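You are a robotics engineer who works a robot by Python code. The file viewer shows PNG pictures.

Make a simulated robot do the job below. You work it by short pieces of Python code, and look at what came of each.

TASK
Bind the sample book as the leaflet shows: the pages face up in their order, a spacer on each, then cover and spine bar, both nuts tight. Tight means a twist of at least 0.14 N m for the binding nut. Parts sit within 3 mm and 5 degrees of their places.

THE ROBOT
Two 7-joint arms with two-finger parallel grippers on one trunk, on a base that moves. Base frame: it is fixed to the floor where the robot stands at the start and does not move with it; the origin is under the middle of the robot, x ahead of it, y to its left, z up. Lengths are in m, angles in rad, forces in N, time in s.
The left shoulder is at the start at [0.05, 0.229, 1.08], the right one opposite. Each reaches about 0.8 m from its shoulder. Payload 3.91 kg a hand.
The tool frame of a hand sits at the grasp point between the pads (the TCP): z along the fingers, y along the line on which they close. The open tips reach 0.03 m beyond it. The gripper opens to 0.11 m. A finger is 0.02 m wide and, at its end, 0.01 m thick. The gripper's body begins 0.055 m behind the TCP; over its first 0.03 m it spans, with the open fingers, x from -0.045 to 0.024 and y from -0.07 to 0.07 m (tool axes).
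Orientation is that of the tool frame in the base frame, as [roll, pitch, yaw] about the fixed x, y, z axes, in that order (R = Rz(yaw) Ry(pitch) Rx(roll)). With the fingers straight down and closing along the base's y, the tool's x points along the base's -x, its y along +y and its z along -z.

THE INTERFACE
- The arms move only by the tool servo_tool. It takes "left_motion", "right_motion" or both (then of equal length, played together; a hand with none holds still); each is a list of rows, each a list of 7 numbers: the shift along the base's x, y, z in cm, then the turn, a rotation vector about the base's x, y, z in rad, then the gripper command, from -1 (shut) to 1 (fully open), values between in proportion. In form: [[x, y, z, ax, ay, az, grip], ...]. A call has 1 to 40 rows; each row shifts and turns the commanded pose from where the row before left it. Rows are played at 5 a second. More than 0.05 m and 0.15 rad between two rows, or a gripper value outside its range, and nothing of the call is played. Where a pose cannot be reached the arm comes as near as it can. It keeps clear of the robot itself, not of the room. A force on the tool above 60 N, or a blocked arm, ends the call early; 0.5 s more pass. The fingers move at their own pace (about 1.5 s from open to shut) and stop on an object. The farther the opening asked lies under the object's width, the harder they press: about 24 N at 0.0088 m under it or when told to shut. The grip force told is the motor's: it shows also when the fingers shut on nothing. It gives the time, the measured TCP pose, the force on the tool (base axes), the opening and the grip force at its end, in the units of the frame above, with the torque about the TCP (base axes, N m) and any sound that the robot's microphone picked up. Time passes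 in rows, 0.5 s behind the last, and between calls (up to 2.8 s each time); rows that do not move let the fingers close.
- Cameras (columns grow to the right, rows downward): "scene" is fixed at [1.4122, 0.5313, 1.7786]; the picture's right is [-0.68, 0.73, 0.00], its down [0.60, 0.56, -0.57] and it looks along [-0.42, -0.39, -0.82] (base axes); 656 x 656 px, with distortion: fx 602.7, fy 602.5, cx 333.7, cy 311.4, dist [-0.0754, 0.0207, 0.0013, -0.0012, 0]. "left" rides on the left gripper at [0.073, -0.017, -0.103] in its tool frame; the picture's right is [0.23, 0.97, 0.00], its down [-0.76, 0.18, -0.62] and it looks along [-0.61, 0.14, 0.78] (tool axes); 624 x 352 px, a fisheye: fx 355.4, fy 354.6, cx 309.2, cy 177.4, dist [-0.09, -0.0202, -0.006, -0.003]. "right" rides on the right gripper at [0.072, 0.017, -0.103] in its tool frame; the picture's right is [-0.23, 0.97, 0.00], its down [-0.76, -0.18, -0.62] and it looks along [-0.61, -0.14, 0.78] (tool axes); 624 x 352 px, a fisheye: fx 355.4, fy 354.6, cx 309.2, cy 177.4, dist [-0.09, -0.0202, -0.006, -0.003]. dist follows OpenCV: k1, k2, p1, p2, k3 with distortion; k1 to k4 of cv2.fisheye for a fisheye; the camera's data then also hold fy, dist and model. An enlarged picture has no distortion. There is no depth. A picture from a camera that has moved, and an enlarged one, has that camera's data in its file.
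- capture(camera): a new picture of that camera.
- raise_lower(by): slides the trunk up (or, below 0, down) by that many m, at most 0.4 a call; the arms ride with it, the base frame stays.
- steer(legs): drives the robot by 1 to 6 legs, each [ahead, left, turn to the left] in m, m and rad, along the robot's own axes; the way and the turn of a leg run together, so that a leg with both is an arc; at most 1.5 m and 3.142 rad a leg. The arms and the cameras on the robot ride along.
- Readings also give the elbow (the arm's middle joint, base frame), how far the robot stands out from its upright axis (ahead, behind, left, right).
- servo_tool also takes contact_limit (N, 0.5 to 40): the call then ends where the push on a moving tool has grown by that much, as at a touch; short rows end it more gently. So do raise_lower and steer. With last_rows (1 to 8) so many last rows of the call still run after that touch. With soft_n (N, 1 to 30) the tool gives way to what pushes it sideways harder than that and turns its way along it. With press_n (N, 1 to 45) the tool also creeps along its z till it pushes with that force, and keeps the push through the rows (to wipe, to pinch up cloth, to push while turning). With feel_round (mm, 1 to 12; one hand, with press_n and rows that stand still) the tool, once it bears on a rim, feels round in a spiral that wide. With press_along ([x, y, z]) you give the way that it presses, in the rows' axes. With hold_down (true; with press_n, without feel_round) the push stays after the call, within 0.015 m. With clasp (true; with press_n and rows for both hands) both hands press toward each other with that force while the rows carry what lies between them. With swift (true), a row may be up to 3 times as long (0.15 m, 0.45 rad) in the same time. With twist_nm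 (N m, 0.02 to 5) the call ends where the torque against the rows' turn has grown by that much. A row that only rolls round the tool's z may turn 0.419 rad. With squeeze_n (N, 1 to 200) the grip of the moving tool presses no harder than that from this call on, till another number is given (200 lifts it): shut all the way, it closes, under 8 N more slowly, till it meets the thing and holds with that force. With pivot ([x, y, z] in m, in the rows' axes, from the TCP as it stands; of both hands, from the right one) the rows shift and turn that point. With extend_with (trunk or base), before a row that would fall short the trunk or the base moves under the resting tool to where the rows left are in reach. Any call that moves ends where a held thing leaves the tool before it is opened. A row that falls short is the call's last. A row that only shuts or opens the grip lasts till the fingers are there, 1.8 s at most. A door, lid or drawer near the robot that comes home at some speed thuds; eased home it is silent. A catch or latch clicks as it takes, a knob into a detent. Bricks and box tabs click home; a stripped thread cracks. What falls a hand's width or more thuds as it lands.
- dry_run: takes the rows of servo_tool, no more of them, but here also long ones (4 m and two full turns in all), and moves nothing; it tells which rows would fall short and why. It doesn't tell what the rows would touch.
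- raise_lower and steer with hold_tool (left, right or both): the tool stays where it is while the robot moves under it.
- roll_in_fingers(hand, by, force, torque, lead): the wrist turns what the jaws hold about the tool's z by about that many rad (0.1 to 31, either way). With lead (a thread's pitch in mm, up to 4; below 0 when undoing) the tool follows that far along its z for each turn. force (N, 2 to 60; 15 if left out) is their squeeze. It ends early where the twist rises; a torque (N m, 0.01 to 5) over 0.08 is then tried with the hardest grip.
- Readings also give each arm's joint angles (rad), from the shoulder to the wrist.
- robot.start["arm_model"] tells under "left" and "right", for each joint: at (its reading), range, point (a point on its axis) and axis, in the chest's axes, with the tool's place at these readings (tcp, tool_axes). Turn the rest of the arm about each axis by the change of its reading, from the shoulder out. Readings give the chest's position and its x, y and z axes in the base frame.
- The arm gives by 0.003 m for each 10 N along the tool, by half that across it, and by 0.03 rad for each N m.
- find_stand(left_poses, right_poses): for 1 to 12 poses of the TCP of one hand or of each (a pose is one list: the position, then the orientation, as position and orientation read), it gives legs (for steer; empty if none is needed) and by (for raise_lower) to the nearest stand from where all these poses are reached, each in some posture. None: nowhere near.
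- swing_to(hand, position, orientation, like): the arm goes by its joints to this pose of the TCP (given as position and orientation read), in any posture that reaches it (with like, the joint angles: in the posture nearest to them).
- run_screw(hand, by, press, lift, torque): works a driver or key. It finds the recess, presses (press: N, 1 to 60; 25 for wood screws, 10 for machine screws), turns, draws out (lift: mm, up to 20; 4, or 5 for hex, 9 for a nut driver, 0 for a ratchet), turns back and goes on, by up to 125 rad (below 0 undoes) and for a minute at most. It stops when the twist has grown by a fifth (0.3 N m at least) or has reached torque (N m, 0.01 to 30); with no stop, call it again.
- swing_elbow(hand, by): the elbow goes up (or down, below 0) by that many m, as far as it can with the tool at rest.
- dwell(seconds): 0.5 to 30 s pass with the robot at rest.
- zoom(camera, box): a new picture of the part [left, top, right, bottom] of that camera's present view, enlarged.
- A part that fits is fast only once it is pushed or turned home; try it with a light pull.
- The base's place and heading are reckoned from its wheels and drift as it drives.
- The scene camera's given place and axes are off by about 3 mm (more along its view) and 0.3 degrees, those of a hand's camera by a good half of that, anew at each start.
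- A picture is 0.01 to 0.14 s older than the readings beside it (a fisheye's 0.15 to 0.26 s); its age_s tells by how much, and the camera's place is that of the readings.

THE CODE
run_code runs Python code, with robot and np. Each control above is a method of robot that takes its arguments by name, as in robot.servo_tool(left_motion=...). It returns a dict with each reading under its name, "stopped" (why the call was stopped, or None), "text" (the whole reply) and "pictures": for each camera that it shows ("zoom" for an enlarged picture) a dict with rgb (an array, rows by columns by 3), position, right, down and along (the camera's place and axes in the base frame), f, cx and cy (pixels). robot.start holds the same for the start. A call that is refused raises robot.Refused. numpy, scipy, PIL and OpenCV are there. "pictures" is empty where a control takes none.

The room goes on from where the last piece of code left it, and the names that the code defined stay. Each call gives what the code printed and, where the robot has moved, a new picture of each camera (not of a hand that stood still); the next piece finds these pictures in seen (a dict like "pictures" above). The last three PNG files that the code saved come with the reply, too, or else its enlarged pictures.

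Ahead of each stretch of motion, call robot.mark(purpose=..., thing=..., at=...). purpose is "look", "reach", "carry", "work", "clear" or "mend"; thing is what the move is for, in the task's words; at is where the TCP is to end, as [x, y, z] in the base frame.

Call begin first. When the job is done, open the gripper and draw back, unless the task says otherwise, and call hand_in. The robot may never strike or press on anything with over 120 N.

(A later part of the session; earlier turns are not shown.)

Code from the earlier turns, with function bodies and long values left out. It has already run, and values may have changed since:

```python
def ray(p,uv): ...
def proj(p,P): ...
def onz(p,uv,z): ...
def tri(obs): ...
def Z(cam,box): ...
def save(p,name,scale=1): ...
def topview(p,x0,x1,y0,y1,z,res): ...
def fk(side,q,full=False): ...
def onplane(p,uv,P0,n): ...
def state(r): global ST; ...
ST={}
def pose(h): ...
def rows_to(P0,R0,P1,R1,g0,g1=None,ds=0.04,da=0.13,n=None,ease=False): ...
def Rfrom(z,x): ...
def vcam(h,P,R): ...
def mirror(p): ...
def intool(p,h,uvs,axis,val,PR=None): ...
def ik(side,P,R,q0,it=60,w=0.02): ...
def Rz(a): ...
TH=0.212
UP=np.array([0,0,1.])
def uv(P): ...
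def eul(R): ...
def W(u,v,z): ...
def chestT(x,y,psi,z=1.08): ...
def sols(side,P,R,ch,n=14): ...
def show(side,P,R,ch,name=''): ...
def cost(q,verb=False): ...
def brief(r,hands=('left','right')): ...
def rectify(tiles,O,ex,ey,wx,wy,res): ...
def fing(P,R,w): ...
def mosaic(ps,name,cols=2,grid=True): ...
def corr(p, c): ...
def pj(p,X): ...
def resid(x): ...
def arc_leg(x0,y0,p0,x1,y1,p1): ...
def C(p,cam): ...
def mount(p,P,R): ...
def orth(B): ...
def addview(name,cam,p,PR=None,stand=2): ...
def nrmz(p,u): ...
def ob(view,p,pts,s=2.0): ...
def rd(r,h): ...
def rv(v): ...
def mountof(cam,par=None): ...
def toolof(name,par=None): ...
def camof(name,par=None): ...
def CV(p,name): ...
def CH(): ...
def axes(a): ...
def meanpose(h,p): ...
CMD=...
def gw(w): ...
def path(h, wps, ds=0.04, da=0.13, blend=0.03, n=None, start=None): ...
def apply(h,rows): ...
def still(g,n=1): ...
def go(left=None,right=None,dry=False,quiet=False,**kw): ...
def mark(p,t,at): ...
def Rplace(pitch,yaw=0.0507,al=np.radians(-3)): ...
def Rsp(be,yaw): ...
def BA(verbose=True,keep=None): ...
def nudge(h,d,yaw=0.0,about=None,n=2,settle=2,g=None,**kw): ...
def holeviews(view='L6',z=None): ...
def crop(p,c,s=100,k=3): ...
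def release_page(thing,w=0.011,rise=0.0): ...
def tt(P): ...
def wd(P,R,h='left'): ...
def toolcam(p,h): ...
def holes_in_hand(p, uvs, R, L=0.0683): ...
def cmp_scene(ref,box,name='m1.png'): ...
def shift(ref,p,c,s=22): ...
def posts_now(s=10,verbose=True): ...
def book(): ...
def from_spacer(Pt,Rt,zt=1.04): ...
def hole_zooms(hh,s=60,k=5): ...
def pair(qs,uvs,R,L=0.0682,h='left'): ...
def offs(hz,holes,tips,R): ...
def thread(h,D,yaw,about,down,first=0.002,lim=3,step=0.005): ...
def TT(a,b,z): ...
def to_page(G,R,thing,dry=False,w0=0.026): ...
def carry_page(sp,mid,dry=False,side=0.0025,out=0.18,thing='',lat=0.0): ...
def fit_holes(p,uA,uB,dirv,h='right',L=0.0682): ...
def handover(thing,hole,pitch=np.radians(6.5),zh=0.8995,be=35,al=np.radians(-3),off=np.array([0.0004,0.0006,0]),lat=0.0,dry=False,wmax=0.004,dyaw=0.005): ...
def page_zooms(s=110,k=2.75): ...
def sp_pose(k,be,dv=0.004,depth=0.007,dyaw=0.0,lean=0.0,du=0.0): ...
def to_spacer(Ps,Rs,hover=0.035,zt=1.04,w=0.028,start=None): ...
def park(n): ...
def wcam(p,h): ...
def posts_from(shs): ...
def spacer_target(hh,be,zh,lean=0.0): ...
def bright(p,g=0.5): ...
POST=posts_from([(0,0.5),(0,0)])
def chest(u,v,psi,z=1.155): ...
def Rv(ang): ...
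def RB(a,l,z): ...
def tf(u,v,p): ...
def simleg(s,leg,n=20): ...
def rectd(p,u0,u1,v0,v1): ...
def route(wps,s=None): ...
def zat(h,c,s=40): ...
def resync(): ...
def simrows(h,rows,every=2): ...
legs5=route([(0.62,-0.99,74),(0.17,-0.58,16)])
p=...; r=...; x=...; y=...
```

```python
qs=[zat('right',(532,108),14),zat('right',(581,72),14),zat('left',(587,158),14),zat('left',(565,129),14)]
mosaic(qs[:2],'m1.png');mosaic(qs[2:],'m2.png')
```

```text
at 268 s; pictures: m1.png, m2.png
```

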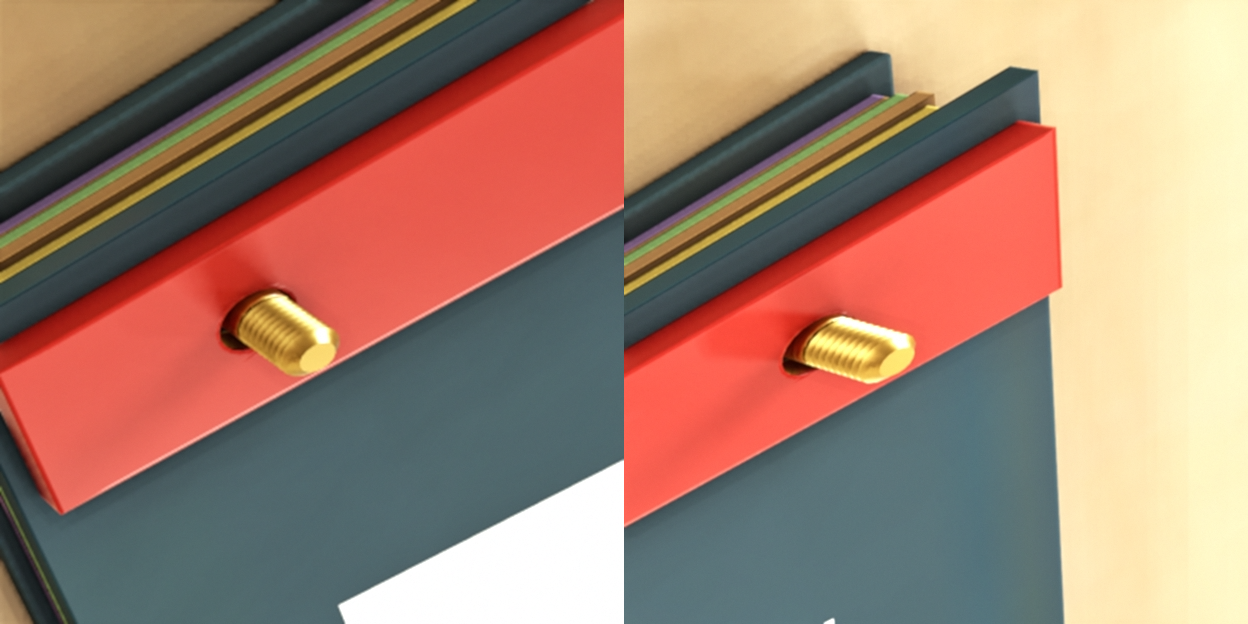

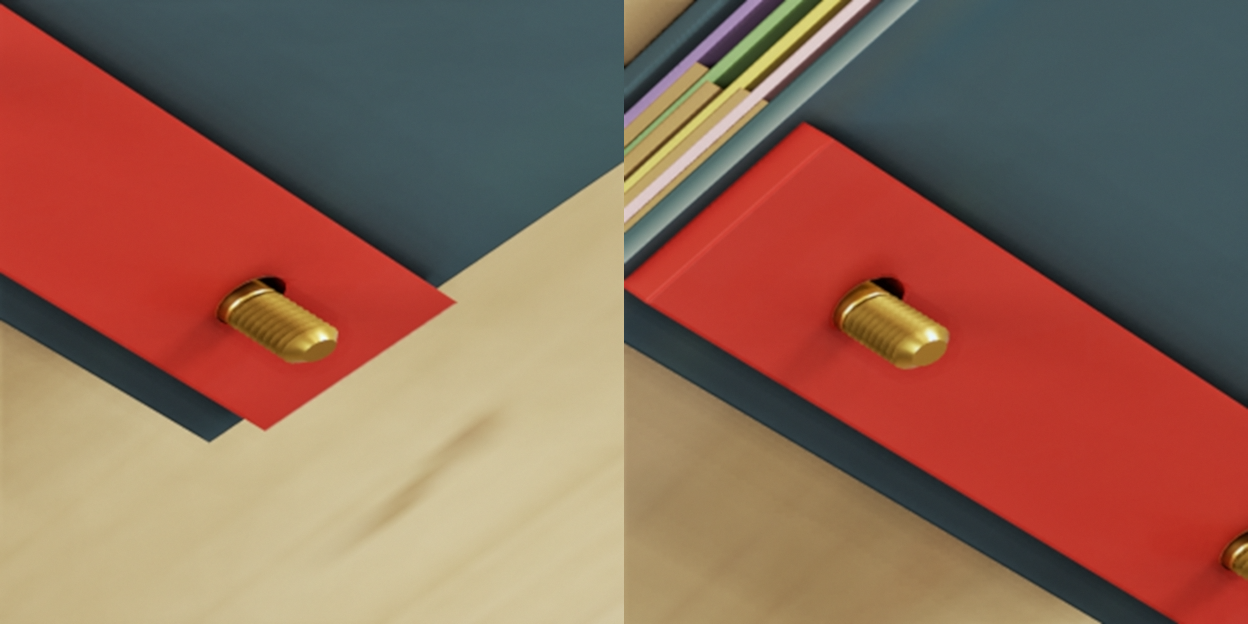

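```python
wq=[wcam(q,h) for q,h in zip(qs,('right','right','left','left'))]
A,e=tri([(wq[0],[(319,356)]),(wq[2],[(321,351)])]);B,e2=tri([(wq[1],[(895-624,364)]),(wq[3],[(929-624,353)])]);print(A,e,B,e2,np.linalg.norm(A-B),POST)
print(onz(wq[0],[(319,356)],0.8938),onz(wq[2],[(321,351)],0.8938),onz(wq[1],[(271,364)],0.8938),onz(wq[3],[(305,353)],0.8938))
print('bar corner',tri([(wq[0],[(63,513)]),(wq[2],[(456,301)])]),tri([(wq[1],[(1061-624,287)]),(wq[3],[(831-624,139)])]))
print('hole',tri([(wq[0],[(258,318)]),(wq[2],[(252,299)])]))
print(uv(A),uv(B))
```

```text
[ 0.6352 -0.0299  0.8934] [0.0008828372810845603, 0.0008828372810846559] [0.6315 0.0378 0.8934] [0.0009398045150046303, 0.0009398045150046889] 0.06783120290140163 [array([ 0.6285, -0.0335,  0.8938]), array([0.6248, 0.0341, 0.8938])]
[[ 0.6336 -0.03    0.8938]] [[ 0.6358 -0.0303  0.8938]] [[0.63   0.0375 0.8938]] [[0.6323 0.0375 0.8938]]
bar corner (array([ 0.6468, -0.0505,  0.8838]), [0.0007117752078379245, 0.0007117752078378189]) (array([0.6409, 0.0591, 0.884 ]), [0.0010956084618529956, 0.0010956084618526792])
hole (array([ 0.6358, -0.0301,  0.8839]), [0.0009016741744113468, 0.0009016741744116298])
[ 0.6146 -0.1629  0.8934] [ 0.6253 -0.0959  0.8934]
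at 268 s; pictures: none, as the robot has not moved
```

```python
POST=[A.copy(),B.copy()];Cb,yb=book();bu=np.array([np.cos(yb),np.sin(yb),0]);bv=np.array([-np.sin(yb),np.cos(yb),0]);print(Cb,yb)
def BK(a,b,z): return np.array([Cb[0],Cb[1],0])+bu*a+bv*b+UP*z
be=np.radians(35);RS=Rfrom(-UP*np.cos(be)-bv*np.sin(be),bv)
tipS=BK(0.1635+0.0225,0.040,0.872);PS=tipS-0.03*RS[:,2]
print('wd',wd(PS,RS,'left'))
HS=PS+bu*0.008+[0,0,0.03]
RA=Rv(yb+np.pi);HA=POST[0]+[0,0,0.031+0.036]
L=path('left',[(HS+[-0.01,0.04,0.03],None,None),(HS,RS,-1)],ds=0.04,da=0.12)
L=path('left',[(HS,RS,-1)],ds=0.04,da=0.12)
Rr=path('right',[(HA,RA,-1)],n=len(L))
go(left=L,right=Rr,dry=True);simrows('left',L,3);simrows('right',Rr,3)
```

```text
[0.6333 0.004  0.8934] 0.053751941271992114
wd 0.5566414809191368
14 every row is in reach
left 0 [0.609 0.127 0.999] tip z 0.969 [ 1.58  1.   -1.46  2.26 -1.48  1.64  1.75] 0.0 [0.61 0.43 1.16]
left 3 [0.66  0.072 0.981] tip z 0.952 [ 1.54  0.87 -1.5   1.97 -1.45  1.49  1.89] 0.0 [0.63 0.39 1.15]
left 6 [0.711 0.016 0.964] tip z 0.936 [ 1.49  0.73 -1.5   1.68 -1.41  1.36  2.02] 0.0 [0.65 0.35 1.14]
left 9 [ 0.761 -0.039  0.947] tip z 0.920 [ 1.43  0.58 -1.49  1.38 -1.36  1.23  2.14] 0.0 [0.65 0.31 1.12]
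left 12 [ 0.812 -0.094  0.929] tip z 0.905 [ 1.38  0.39 -1.45  1.03 -1.31  1.11  2.25] 0.0 [0.65 0.25 1.11]
left 13 [ 0.821 -0.103  0.927] tip z 0.902 [ 1.38  0.35 -1.45  0.96 -1.29  1.09  2.26] 0.0 [0.65 0.24 1.1 ]
right 0 [ 0.473 -0.254  0.99 ] tip z 0.960 [ 1.27  0.97 -1.15  2.22 -1.6   1.81 -1.69] 0.0 [ 0.26 -0.46  1.11]
right 3 [ 0.507 -0.232  0.983] tip z 0.953 [ 1.38  0.85 -1.3   2.12 -1.61  1.74 -1.77] 0.0 [ 0.3  -0.45  1.12]
right 6 [ 0.541 -0.21   0.976] tip z 0.946 [ 1.47  0.73 -1.43  2.   -1.61  1.67 -1.86] 0.0 [ 0.34 -0.43  1.14]
right 9 [ 0.575 -0.189  0.969] tip z 0.939 [ 1.53  0.61 -1.52  1.87 -1.59  1.61 -1.97] 0.0 [ 0.37 -0.41  1.15]
right 12 [ 0.609 -0.167  0.962] tip z 0.932 [ 1.57  0.48 -1.59  1.73 -1.58  1.55 -2.1 ] 0.0 [ 0.4  -0.38  1.16]
right 13 [ 0.615 -0.163  0.96 ] tip z 0.930 [ 1.58  0.46 -1.6   1.7  -1.57  1.54 -2.12] 0.0 [ 0.4  -0.38  1.16]
at 268 s; pictures: scene
```

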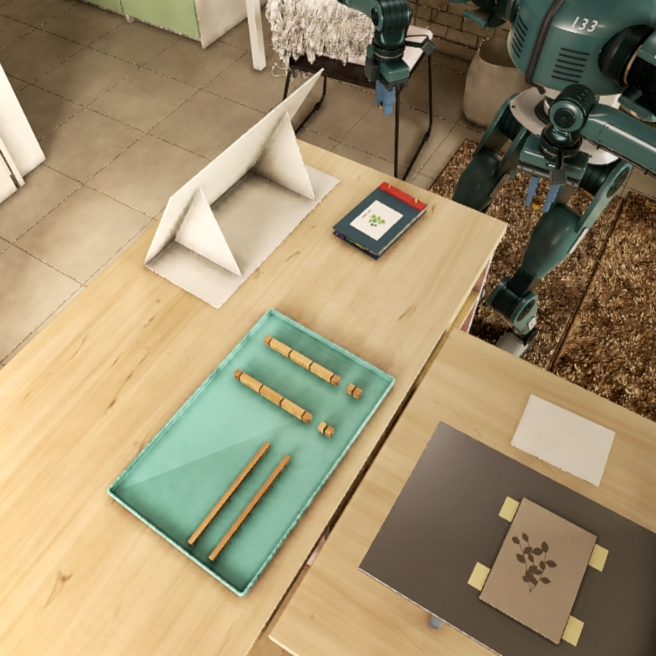

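```python
mark('carry','binding nut',POST[0]+[0,0,0.03])
r=go(left=L+still(-1,2),right=Rr+still(-1,2))
pr=robot.capture(camera='right')['pictures']['right'];c=proj(wcam(pr,'right'),POST);print(c)
zA=zat('right',c[0]+[0,18],45);zB=zat('right',c[1],20)
```

```text
left P [0.8219 0.0708 0.9253] err mm [-2.1 -0.7 -1.3] mrad [-5. -1. -0.] F [0.4, 0.0, -0.2] M [-0.02, 0.0, 0.02] w 0.0221 g 23.7 
   q [1.316, 0.342, -1.332, 0.963, -1.396, 1.126, 2.272] elbow [0.651 0.24  1.088]
right P [ 0.6351 -0.0314  0.9588] err mm [-0.1 -1.5 -1.6] mrad [ 4. -3.  2.] F [0.9, -0.3, 0.6] M [-0.03, 0.0, 0.0] w 0.0224 g 24.0 
   q [1.368, 0.452, -1.349, 1.7, -1.735, 1.717, -2.142] elbow [ 0.399 -0.375  1.106]
t 271.8 stopped None {'left_mean force': [0.27, -0.07, -0.2], 'right_mean force': [0.12, -0.12, -0.19], 'stops so far': 1} chest z 1.1601
[[309.5139  82.5151]
 [434.8234  61.9363]]
at 272 s; pictures: scene, right, left, 576_zoom.png, 577_zoom.png
```

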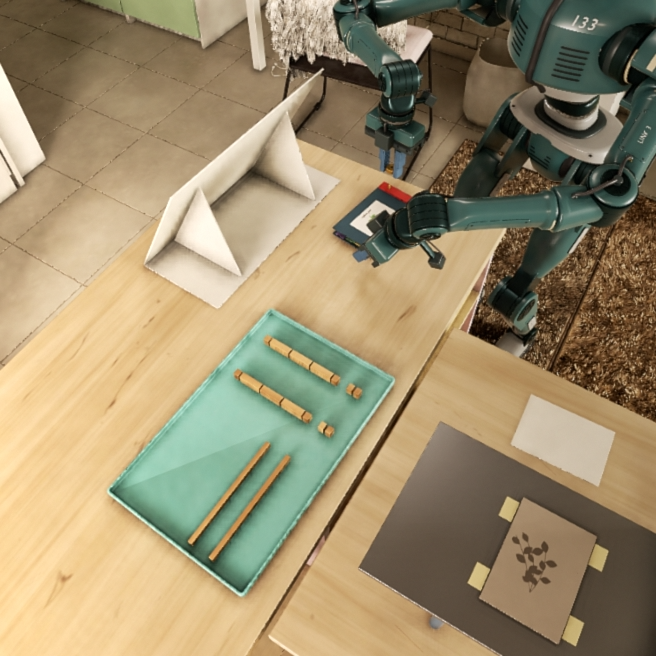

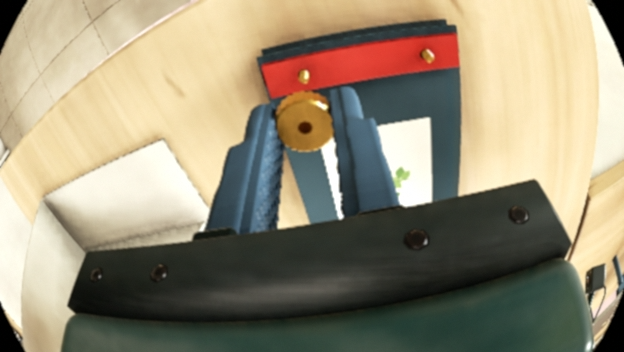

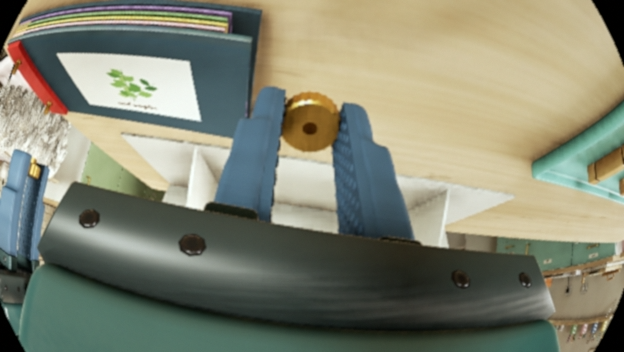

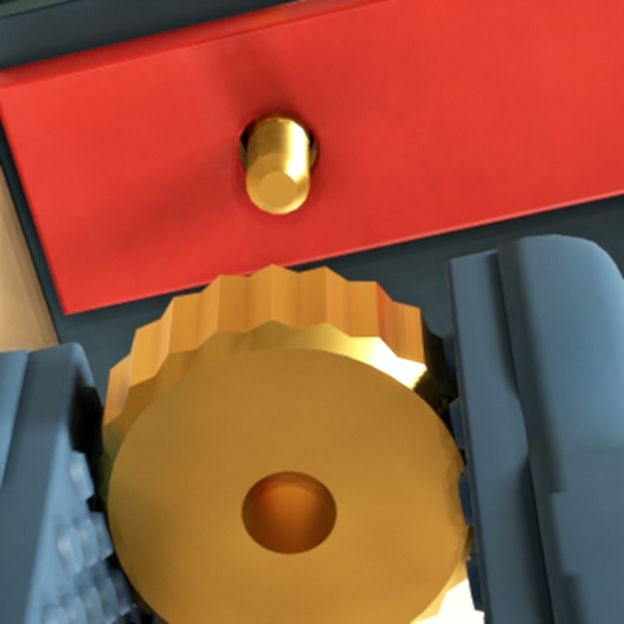

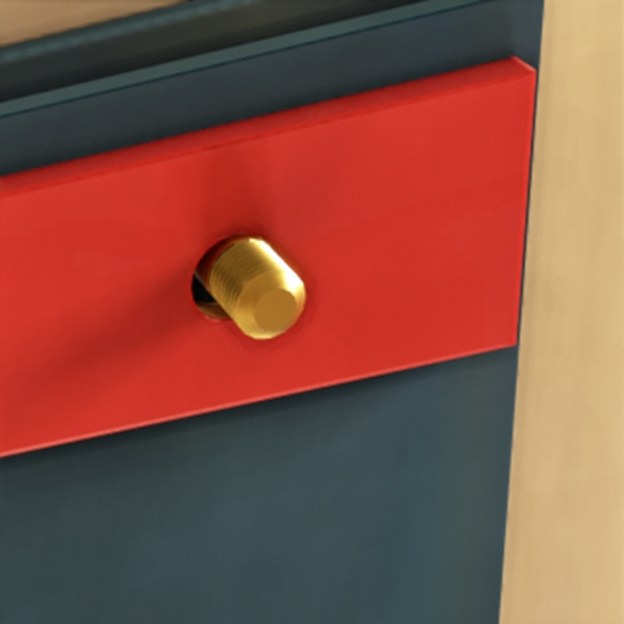

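```python
tA=toolcam(zA,'right');tB=toolcam(zB,'right');Pm,Rm=meanpose('right',zA)
TP=pair([zA,zB],[(277,188),(276,311)],Rm,L=0.068,h='right');print('tips in tool',TP,'world',Pm+TP@Rm.T)
for zt in(0.018,0.019,0.020):
    a=onplane(tA,[(289,512),(109,508),(469,508)],np.array([0,0,zt]),np.array([0,0,1.]));print(zt,a[0],np.linalg.norm(a[1]-a[2]))
zS=Z('left',[10,90,74,190]);zE=Z('left',[215,5,305,135])
print(Rm[:,2])
```

```text
tips in tool [[ 0.0025 -0.0012  0.0656]
 [ 0.0022  0.0668  0.0659]] world [[ 0.633  -0.0325  0.894 ]
 [ 0.6295  0.0354  0.894 ]]
0.018 [ 0.0015 -0.      0.018 ] 0.022083181593129282
0.019 [ 0.0009 -0.0002  0.019 ] 0.022265800044529993
0.02 [ 0.0004 -0.0003  0.02  ] 0.02244841849593071
[ 0.0029  0.0041 -1.    ]
at 272 s; pictures: 579_zoom.png, 580_zoom.png
```

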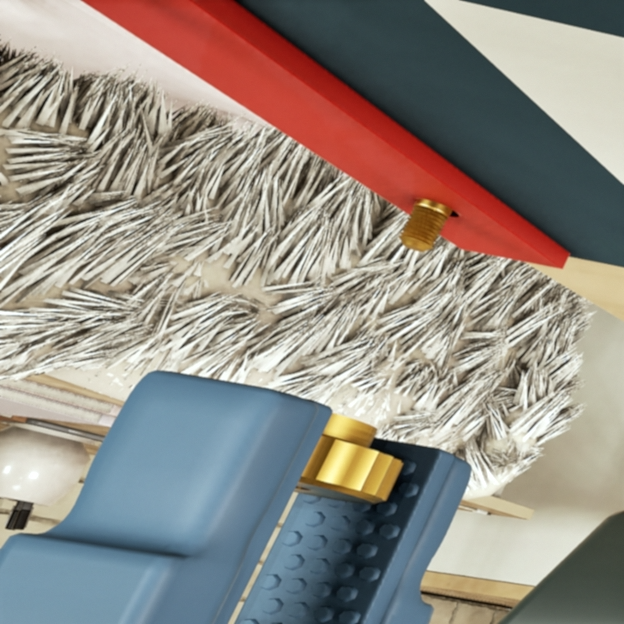

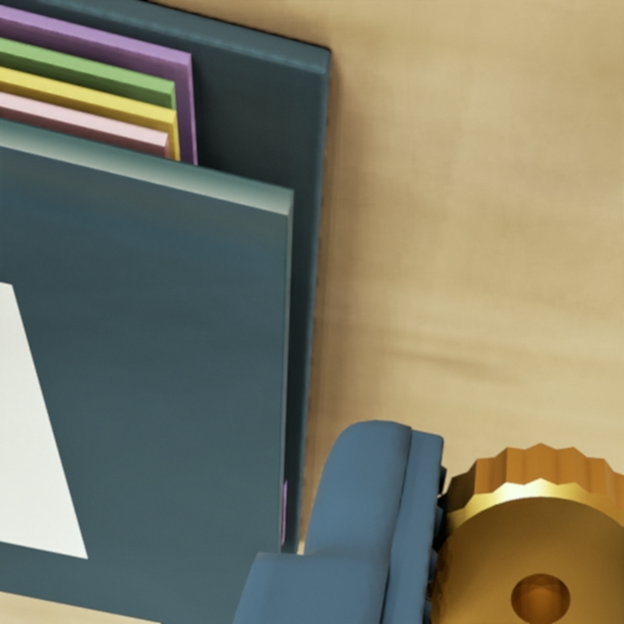

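```python
wE=wcam(zE,'left');tE=toolcam(zE,'left');Pl,Rl=meanpose('left',zE)
def bk(X): X=np.array(X)-[Cb[0],Cb[1],0];return np.stack([X@bu,X@bv,X[...,2]],-1)
print('cover edge',bk(onz(wE,[(290,214),(284,400),(281,550)],0.8797)).round(4))
print('board edge',bk(onz(wE,[(328,70),(313,340),(299,550)],0.8626)).round(4))
print('finger outline',onplane(tE,[(308,540),(320,485),(337,443),(355,424),(443,436),(258,553),(237,620)],np.array([0.008,0,0]),np.array([1.,0,0])).round(4))
print('left TCP',bk(Pl),'tip',bk(Pl+0.03*Rl[:,2]),'y axis',Rl[:,1]@bu,Rl[:,1]@bv,Rl[2,1])
wS=wcam(zS,'left');print('post by left',onz(wS,[(415,245)],0.8936), tri([(wS,[(415,245)]),(wcam(zA,'right'),[(277,188)])]))
```

```text
cover edge [[ 0.1613  0.0549  0.8797]
 [ 0.1612  0.0212  0.8797]
 [ 0.1614 -0.0204  0.8797]]
board edge [[ 0.1619  0.055   0.8626]
 [ 0.162   0.008   0.8626]
 [ 0.1617 -0.0567  0.8626]]
finger outline [[ 0.008  -0.0224  0.0075]
 [ 0.008  -0.0226  0.0178]
 [ 0.008  -0.0221  0.027 ]
 [ 0.008  -0.0209  0.032 ]
 [ 0.008  -0.012   0.0337]
 [ 0.008  -0.0261  0.0037]
 [ 0.008  -0.026  -0.0069]]
left TCP [0.1915 0.0561 0.9246] tip [0.1916 0.0388 0.9002] y axis 0.9999999969109369 5.5597779582637224e-05 5.556089398713026e-05
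post by left [[ 0.6354 -0.0279  0.8936]] (array([ 0.633 , -0.0322,  0.8926]), [0.0007261603544295041, 0.000726160354429469])
at 272 s; pictures: none, as the robot has not moved
```

```python
NR=np.array([0.0009,-0.0002,0.031]);postA=Pm+Rm@TP[0];d=postA-(Pm+Rm@NR);print(d)
P,R,g=CMD['right'];TA=P+[d[0],d[1],d[2]+0.0035]
Rr=path('right',[(TA,RA,-1)],n=6)
P,R,g=CMD['left'];dl=bu*(0.1852-0.1915)+UP*(0.872-0.9002)+bv*0.001
L=path('left',[(P+bu*-0.003+UP*dl[2]*0.8,None,None),(P+dl,None,None)],n=6,blend=0.005)
r=go(left=L+still(-1,2),right=Rr+still(-1,2),contact_limit=4)
pr=robot.capture(camera='right')['pictures']['right'];c=proj(wcam(pr,'right'),POST);print(c)
zB2=zat('right',c[1],20)
pl=robot.capture(camera='left')['pictures']['left'];c=proj(wcam(pl,'left'),[postA+[0,0,0.003]]);print(c);zS=zat('left',c[0],20)
zE=Z('left',[225,55,305,165])
```

```text
[-0.0015 -0.0009 -0.0346]
left P [0.8158 0.072  0.8974] err mm [-1.8 -0.2 -1. ] mrad [-3. -1. -1.] F [0.3, 0.3, -1.2] M [-0.02, 0.04, 0.01] w 0.0221 g 23.6 
   q [1.269, 0.354, -1.344, 0.981, -1.408, 1.082, 2.26] elbow [0.65  0.246 1.076]
right P [ 0.6339 -0.0318  0.9288] err mm [ 0.2 -0.9 -0.5] mrad [ 4. -3.  2.] F [-0.4, -0.3, -0.5] M [0.02, 0.01, -0.01] w 0.0224 g 23.9 
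   q [1.321, 0.459, -1.384, 1.7, -1.784, 1.667, -2.149] elbow [ 0.396 -0.373  1.096]
t 273.7 stopped None {'left_mean force': [-0.03, 0.41, -0.12], 'right_mean force': [0.24, 0.09, -0.65], 'stops so far': 1} chest z 1.1601
[[311.5442 111.9413]
 [456.3633  87.848 ]]
[[ 39.3894 154.3249]]
at 274 s; pictures: scene, right, left, 583_zoom.png, 585_zoom.png, 586_zoom.png
```

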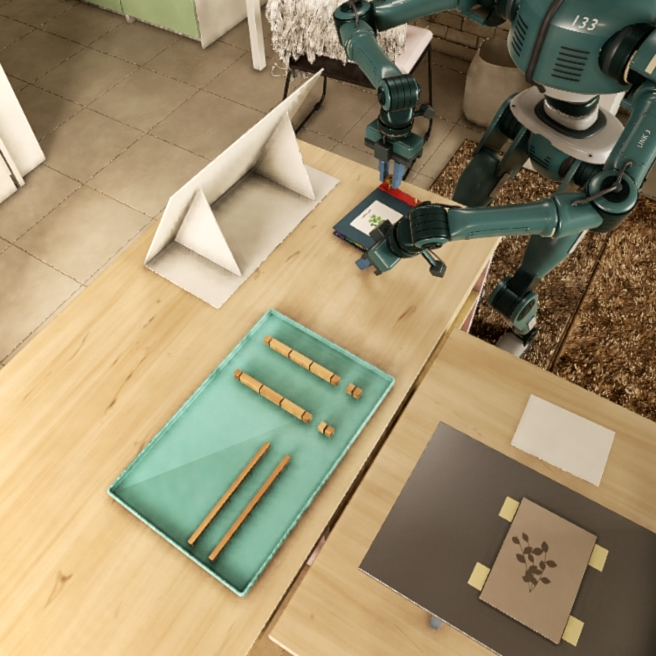

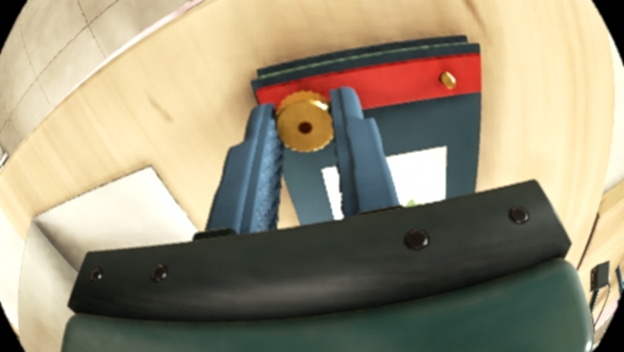

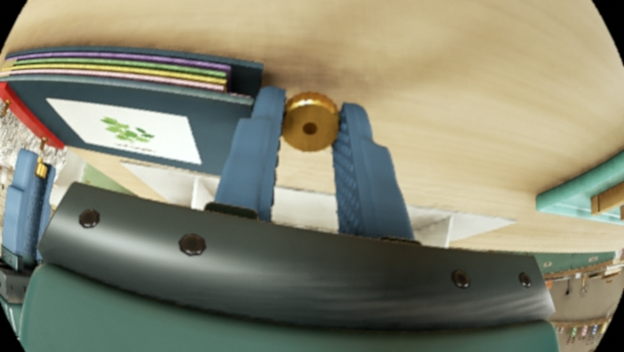

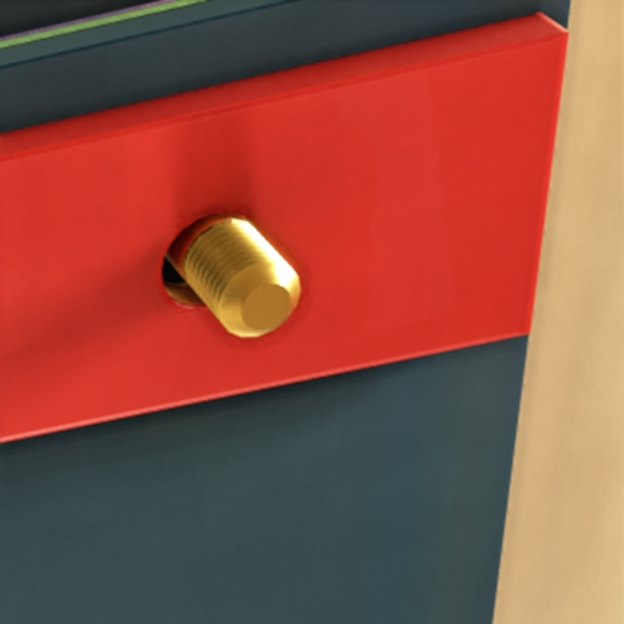

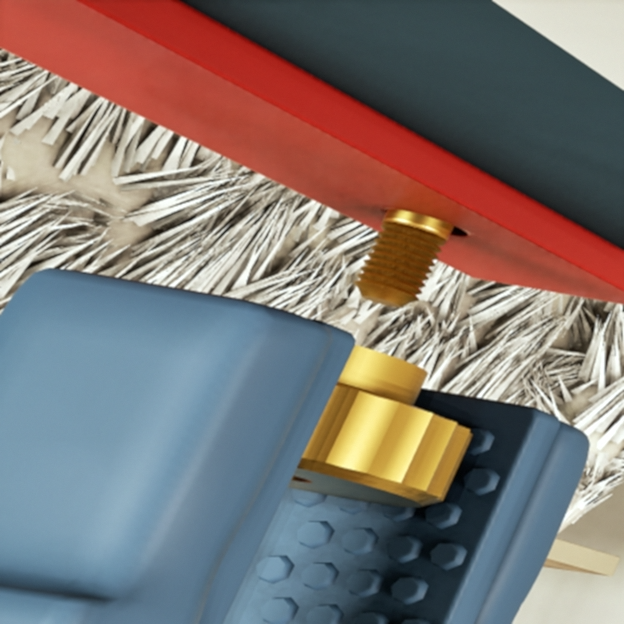

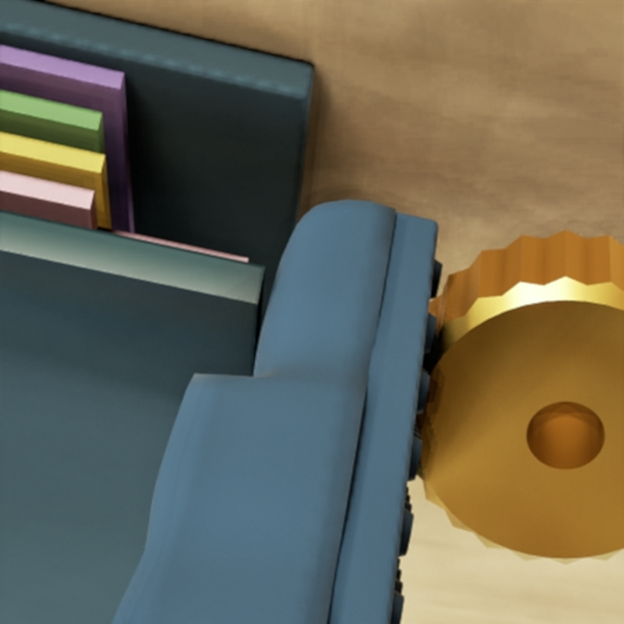

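```python
Pm2,Rm2=meanpose('right',zB2);wB=wcam(zB2,'right')
postB=Pm+Rm@TP[1]
for dz in(-0.001,0,0.001):
    Bn=onz(wB,[(266,306)],postB[2]+dz)[0];An=Bn+postA-postB;print(dz,'post - hole',((An-(Pm2+Rm2@NR))*1000).round(2))
wS=wcam(zS,'left');n=postA-wS['position'];n[2]=0;n/=np.linalg.norm(n);s=np.cross(UP,n)
pts=onplane(wS,[(388,303),(357,283),(421,294),(383,222),(446,238),(427,372),(414,405),(473,432),(446,497)],postA,n)
print('view dir',n,'side',s);print(np.c_[(pts-postA)@s,(pts-postA)[:,2]].round(4)*1000)
sz=Z('scene',[372,165,412,205])
```

```text
-0.001 post - hole [ 0.2  -0.14 -5.08]
0 post - hole [-0.29 -0.53 -4.08]
0.001 post - hole [-0.78 -0.92 -3.08]
view dir [-0.5922 -0.8058  0.    ] side [ 0.8058 -0.5922  0.    ]
[[ 0.7 -0.3]
 [-2.  -1.4]
 [ 2.7 -2.1]
 [-2.2 -8.3]
 [ 2.6 -8.6]
 [ 5.6  5.6]
 [ 5.7  9.3]
 [10.7 10.6]
 [10.8 17.9]]
at 274 s; pictures: 588_zoom.png
```

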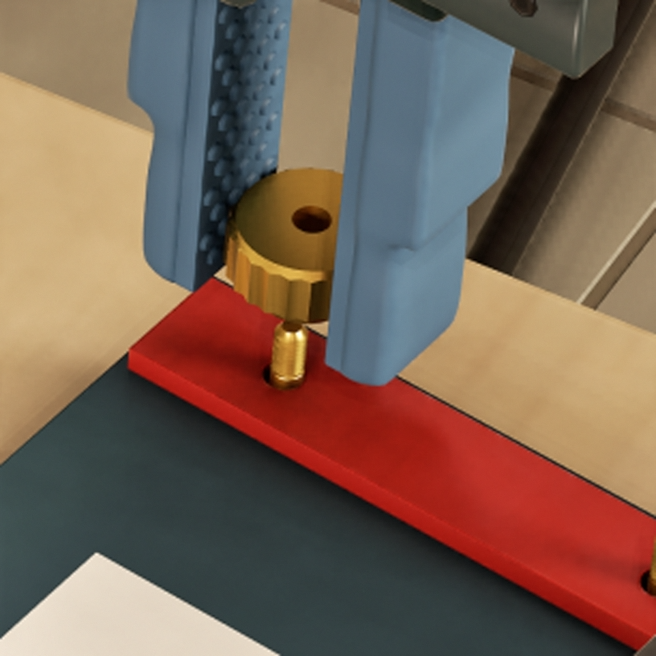

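```python
sc=CV(sz,'sc');t=onz(sc,[(290,329)],0.894)[0]
print('post axis px',proj(sc,[t-[0,0,0.009],t,t+[0,0,0.0187]]))
for hgt in(0.017,0.018,0.019,0.020):
    hN=onz(sc,[(311.5,219)],0.894+hgt)[0];print(hgt,'post-nut',((t-hN)*1000).round(2))
from PIL import Image
save(crop(sz,(300,290),110,3)['rgb'],'m1.png') if False else mosaic([crop(sz,(300,290),110,4)],'m1.png')
z5=zat('left',(40,162),12)
```

```text
post axis px [[285.6363 374.8456]
 [290.     329.    ]
 [299.2289 232.0405]]
0.017 post-nut [  4.87   1.56 -17.  ]
0.018 post-nut [  3.96   0.91 -18.  ]
0.019 post-nut [  3.06   0.25 -19.  ]
0.02 post-nut [  2.15  -0.4  -20.  ]
at 274 s; pictures: m1.png
```

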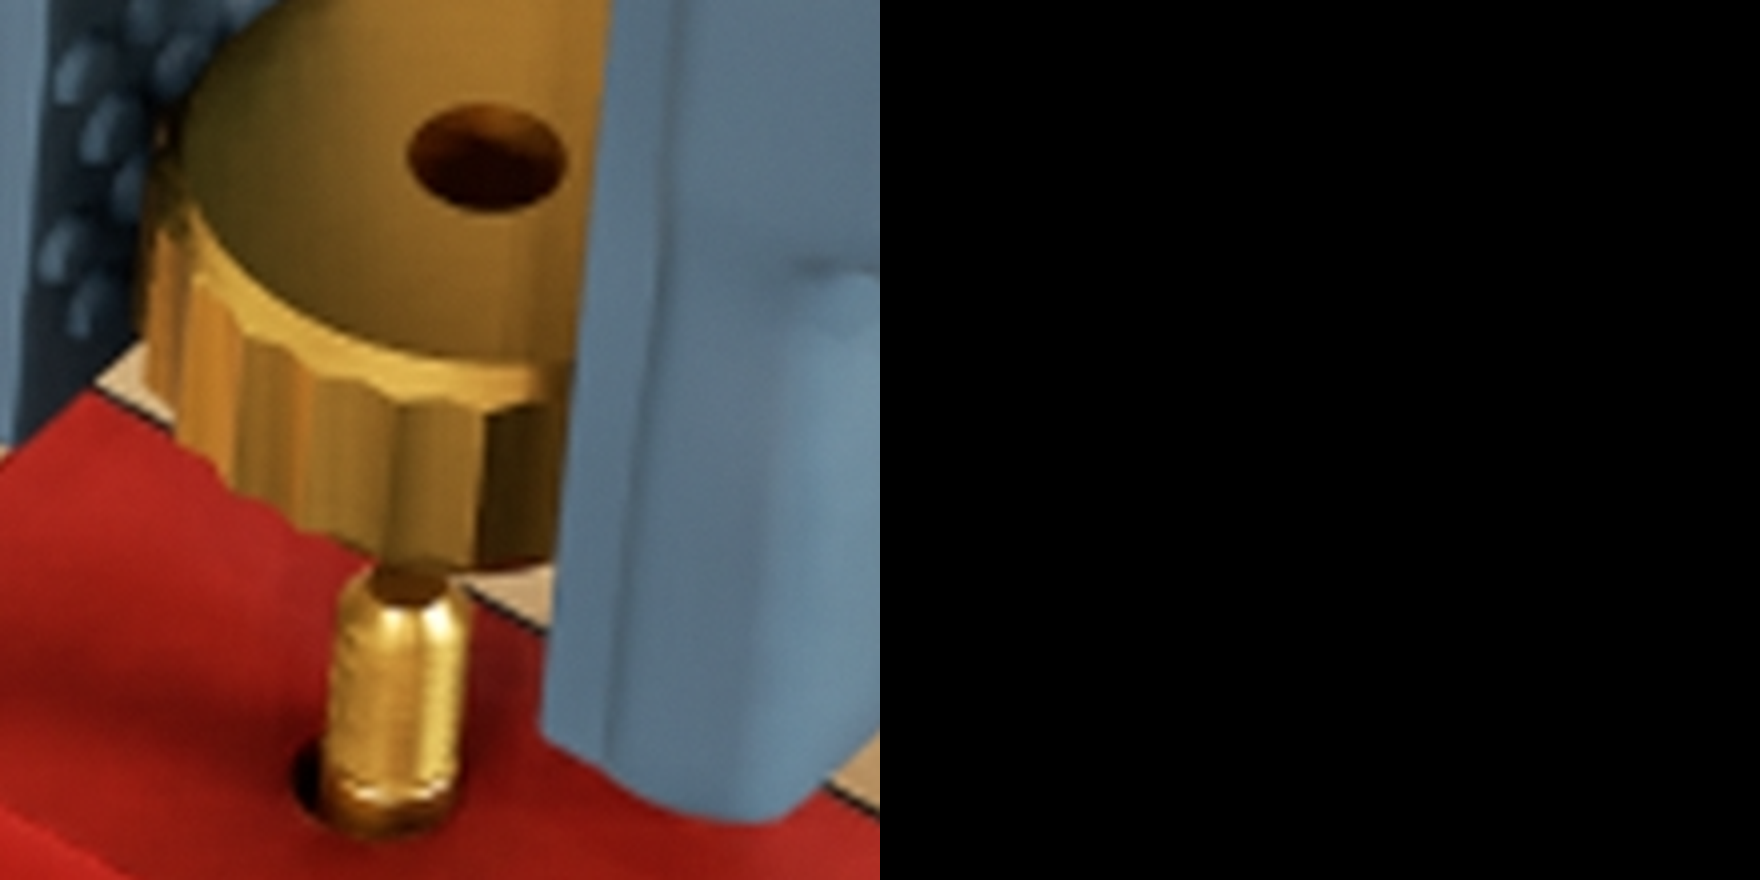

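```python
rows=[[0.16,-0.05,-0.15,0,0,0,-1],[0,0,-0.2,0,0,0,-1]]+[[0,0,-0.1,0,0,0,-1]]*7+still(-1,1)
z0=ST['right_position'][2]
r=go(right=rows,contact_limit=3);print('down mm',(z0-ST['right_position'][2])*1000)
zS=Z('left',[19,134,59,174]);sz=Z('scene',[372,165,412,205])
```

```text
right P [ 0.6356 -0.0329  0.9185] err mm [ 0.3 -1.5 -0.3] mrad [ 4. -2.  2.] F [0.0, -0.9, 1.2] M [-0.01, -0.01, 0.04] w 0.0224 g 23.9 
   q [1.306, 0.459, -1.395, 1.688, -1.799, 1.648, -2.157] elbow [ 0.398 -0.371  1.088]
t 275.9 stopped None {'stops so far': 1} chest z 1.1601
down mm 10.299999999999976
at 276 s; pictures: scene, right, 591_zoom.png, 592_zoom.png
```

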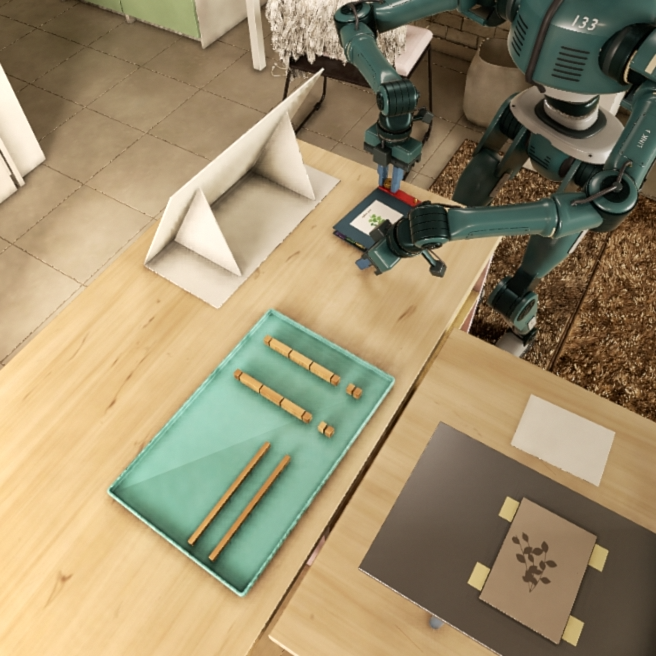

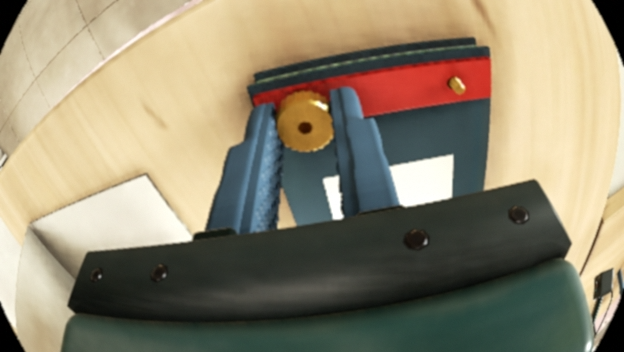

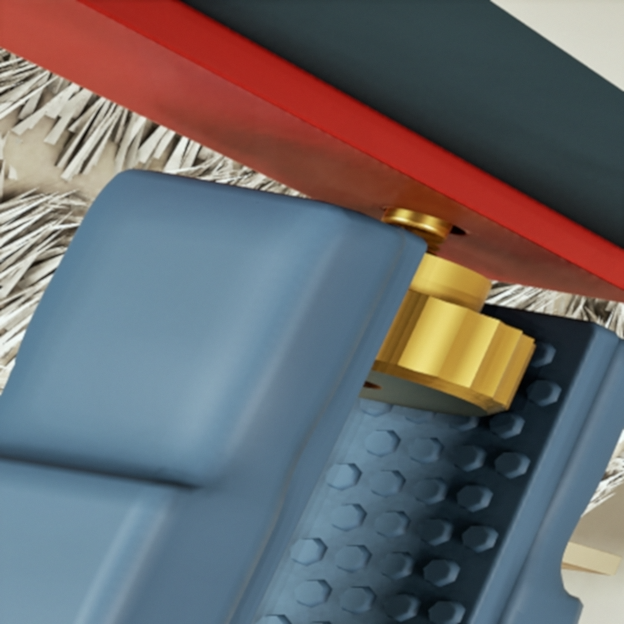

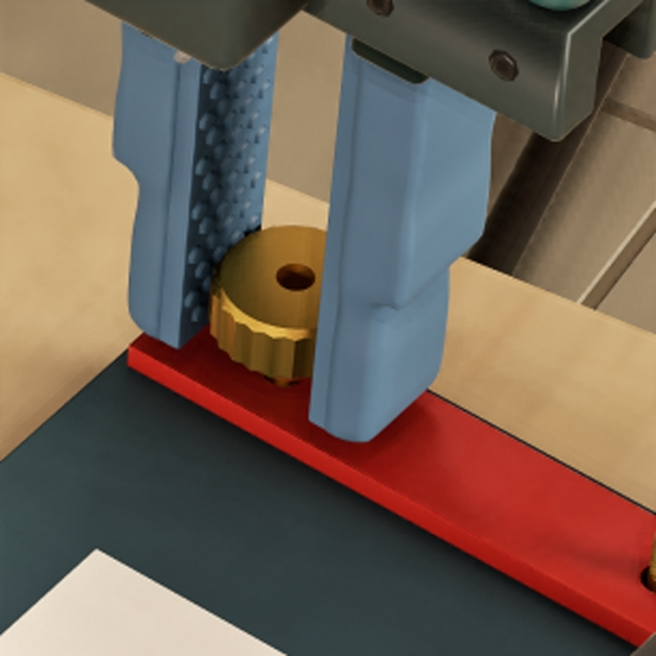

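```python
wS=wcam(zS,'left');pts=onplane(wS,[(383,222),(446,238),(490,281),(477,313),(535,337),(509,406)],postA,n)
print(np.c_[(pts-postA)@s,(pts-postA)[:,2]].round(4)*1000)
# finger corners: intersect with their own planes
for px,side in(((427,242),1),((598,323),-1)):
    X=onplane(wS,[px],postA+bv*side*0.0112,bv)[0];print('finger corner',(bk(X)-bk(postA)).round(4)*1000)
sc=CV(sz,'sc');t=onz(sc,[(292.6,326)],0.894)[0]
for px,side in(((309,420),1),((181,346),-1)):
    X=onplane(sc,[px],t+bv*side*0.0112,bv)[0];print('scene finger corner',(bk(X)-bk(t)).round(4)*1000)
print('nut hole',proj(sc,[t+[0,0,k/1000] for k in(7,8,9,10)]))
print(r['text'][r['text'].find('right_pos'):][:700])
```

```text
[[-2.1 -7.9]
 [ 2.7 -8.1]
 [ 7.1 -5. ]
 [ 7.3 -1.3]
 [12.2 -0.5]
 [12.5  7.5]]
finger corner [11.1 11.2 -4.1]
finger corner [ 12.2 -11.2  -4. ]
scene finger corner [10.6 11.2 -4.2]
scene finger corner [ 12.1 -11.2  -1.8]
nut hole [[296.0395 289.9739]
 [296.5333 284.8009]
 [297.0278 279.6213]
 [297.523  274.435 ]]
right_position: [0.6356, -0.0329, 0.9185]
right_orientation: [3.138, 0.002, -3.086]
right_wrist_force: [0.0, -0.9, 1.2]
right_moment: [-0.01, -0.01, 0.04]
right_gripper_width: 0.0224
right_grip_force: 23.9
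right_joint angles: [1.306, 0.459, -1.395, 1.688, -1.799, 1.648, -2.157]
right_elbow: [0.467, -0.279, 1.0883]
right joints allow a turn about the tool's z of: [5.236, -0.873]
trunk travel left (down, up): [-0.378, 0.125]
robot x, y, heading: [0.1978, 0.118, -0.165]
stands out: [0.668, 0.295, 0.387, 0.411]
chest position: [0.1987, 0.1168, 1.1601]
chest axes: [[0.9869, -0.1611, 0.0], [0.1611, 0.9869, 0.0], [0.0, 0.0, 1.0]]
stops so far: 1
at 276 s; pictures: none, as the robot has not moved
```

```python
mark('work','binding nut',CMD['right'][0]-[0,0,0.004])
piv=(CMD['right'][1]@[0.0009,-0.0002,0]).tolist()
rows=[[0,0,0,0,0,0,-1]]*2+[[0,0,0,0,0,-0.2,-1]]+[[0,0,0,0,0,-0.39,-1]]*7+[[0,0,0,0,0,-0.21,-1]]+still(-1,1)
try: r=go(right=rows,press_n=4,twist_nm=0.1,pivot=piv)
except robot.Refused as e:
    print('refused',e);r=go(right=rows,press_n=4,twist_nm=0.1)
zS=Z('left',[19,134,59,174]);sz=Z('scene',[372,165,412,205])
```

```text
right P [ 0.634  -0.0321  0.9175] err mm [0. 0. 0.] mrad [0. 0. 0.] F [-0.5, 0.1, 2.9] M [-0.03, 0.03, 0.04] w 0.0224 g 24.0 
   q [1.121, 0.41, -1.159, 1.696, -1.965, 1.822, 0.937] elbow [ 0.39  -0.356  1.038]
t 278.7 stopped None {'stops so far': 1} chest z 1.16
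at 279 s; pictures: scene, right, 595_zoom.png, 596_zoom.png
```

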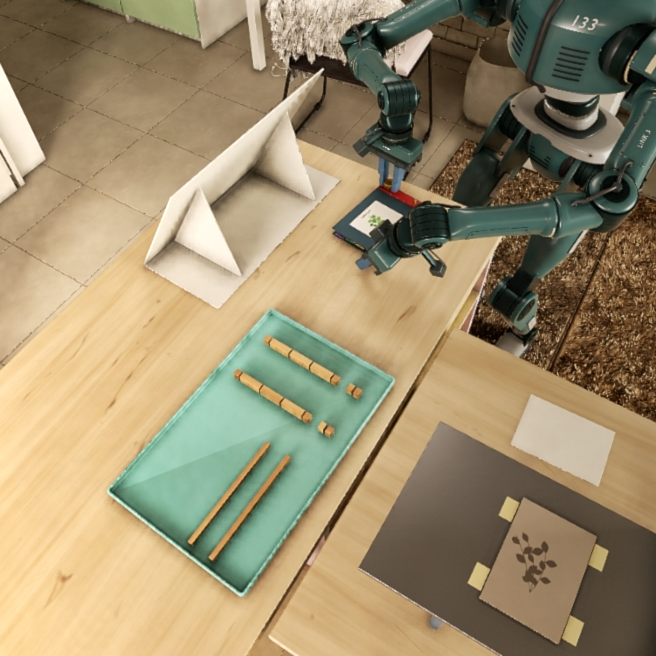

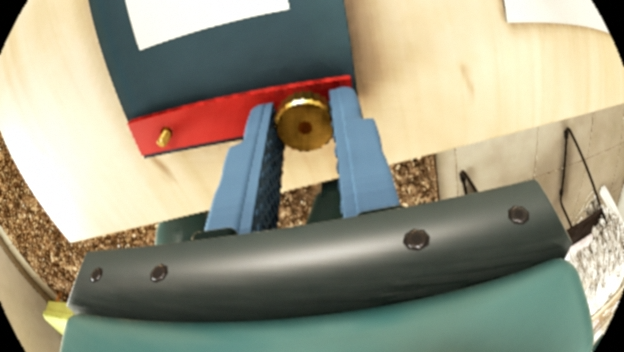

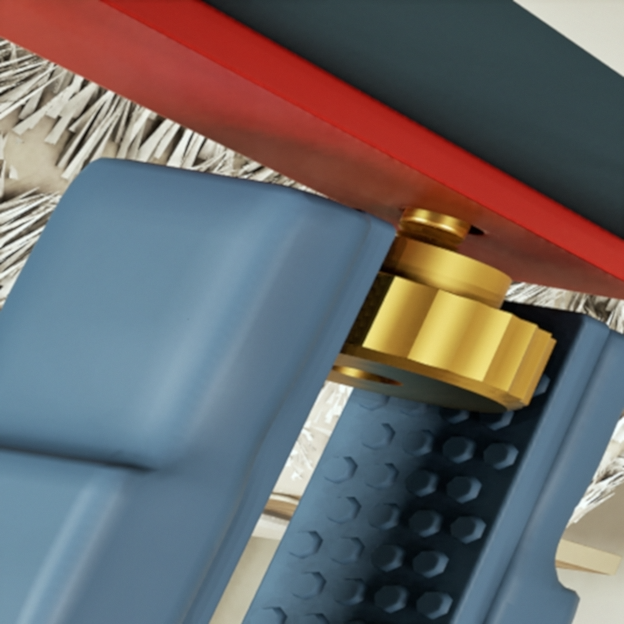

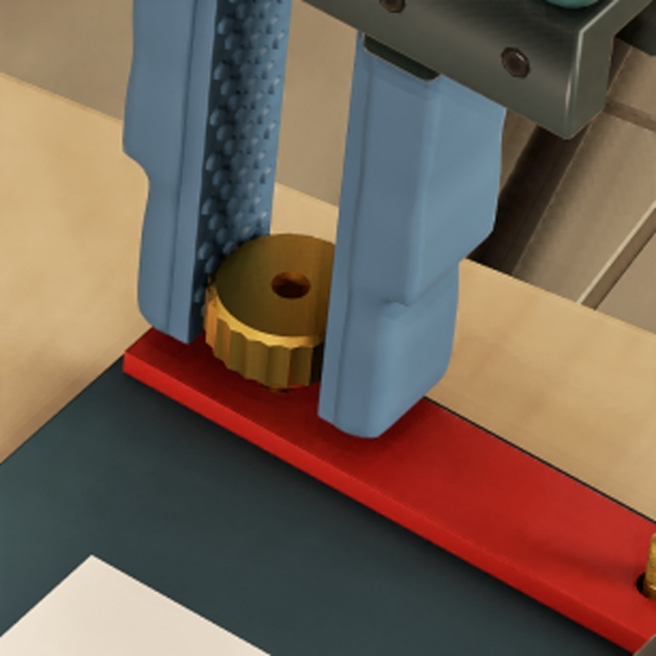

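```python
wS=wcam(zS,'left');pts=onplane(wS,[(403,220),(466,236),(511,277),(500,308),(557,340),(529,404)],postA,n)
print(np.c_[(pts-postA)@s,(pts-postA)[:,2]].round(4)*1000)
z1=zat('right',(304,127),45);tA=toolcam(z1,'right');print(proj(tA,[[0,0,0.018],[0,0,0.019],[0,0,0.020]]))
print(r['text'][r['text'].find('right_pos'):][:500])
```

```text
[[-0.9 -8.8]
 [ 3.9 -9. ]
 [ 8.4 -6.1]
 [ 8.6 -2.6]
 [13.8 -0.9]
 [13.8  6.7]]
[[329.0947 348.8276]
 [329.2214 340.1962]
 [329.3467 331.6599]]
right_position: [0.634, -0.0321, 0.9175]
right_orientation: [-3.141, -0.002, 0.051]
right_wrist_force: [-0.5, 0.1, 2.9]
right_moment: [-0.03, 0.03, 0.04]
right_gripper_width: 0.0224
right_grip_force: 24.0
right_joint angles: [1.121, 0.41, -1.159, 1.696, -1.965, 1.822, 0.937]
right_elbow: [0.4563, -0.2663, 1.0377]
right joints allow a turn about the tool's z of: [2.094, -4.014]
trunk travel left (down, up): [-0.378, 0.125]
robot x, y, heading: [0.1978, 0.118, -0.165]
stands out: [0.668, 0.295, 0.
at 279 s; pictures: 598_zoom.png
```

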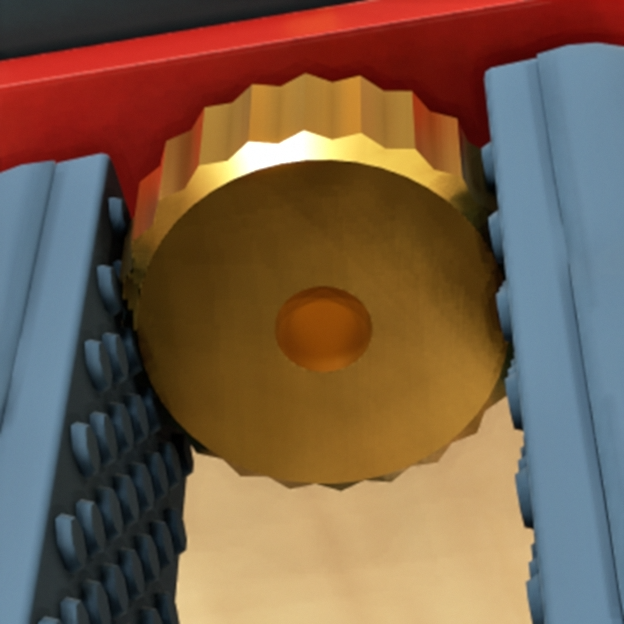

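```python
P,R,g=CMD['right'];g31=gw(0.032);d=R@[0.0014,-0.0002,0]+[0,0,0.0012]
r=go(right=[[0,0,0,0,0,0,g31]]+rows_to(P,R,P+d,R,g31,n=1))
r=state(robot.roll_in_fingers(hand='right',by=12.57,force=15,torque=0.2,lead=0.8))
print(r['text'])
zS=Z('left',[19,134,59,174]);sz=Z('scene',[372,165,412,205])
```

```text
right P [ 0.6357 -0.0327  0.9176] err mm [ 0.3 -0.9 -1.1] mrad [-1.  2.  5.] F [0.0, -0.3, 0.0] M [0.01, 0.03, 0.01] w 0.032 g 0.1 
   q [1.15, 0.415, -1.187, 1.689, -1.939, 1.805, 0.937] elbow [ 0.39  -0.36   1.044]
t 279.8 stopped None {'stops so far': 1} chest z 1.1561
time: 323.6
left_position: [0.8158, 0.0719, 0.8976]
left_orientation: [3.141, 0.616, 1.623]
left_wrist_force: [-1.1, 0.4, -0.2]
left_mean force: [0.09, 0.17, -0.2]
left_moment: [0.01, 0.0, -0.01]
left_gripper_width: 0.0221
left_grip_force: 23.8
left_joint angles: [1.274, 0.354, -1.342, 0.986, -1.408, 1.087, 2.264]
left_elbow: [0.5829, 0.3778, 1.0766]
right_position: [0.6342, -0.0341, 0.9158]
right_orientation: [-3.141, 0.0, 0.041]
right_wrist_force: [0.4, -0.1, -0.3]
right_mean force: [-0.05, 0.24, -0.02]
right_moment: [0.04, 0.0, 0.0]
right_gripper_width: 0.0355
right_grip_force: 0.1
right_joint angles: [1.239, 0.447, -1.311, 1.689, -1.855, 1.71, 0.981]
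right_elbow: [0.4641, -0.279, 1.0694]
trunk travel left (down, up): [-0.377, 0.126]
robot x, y, heading: [0.1978, 0.118, -0.165]
stands out: [0.668, 0.295, 0.388, 0.41]
chest position: [0.1983, 0.1157, 1.1563]
chest axes: [[0.9869, -0.161, 0.0], [0.161, 0.9869, 0.0], [0.0, 0.0, 1.0]]
stops so far: 1
fingers rolled: 12.566
strokes: 6
at 324 s; pictures: scene, right, 601_zoom.png, 602_zoom.png
```

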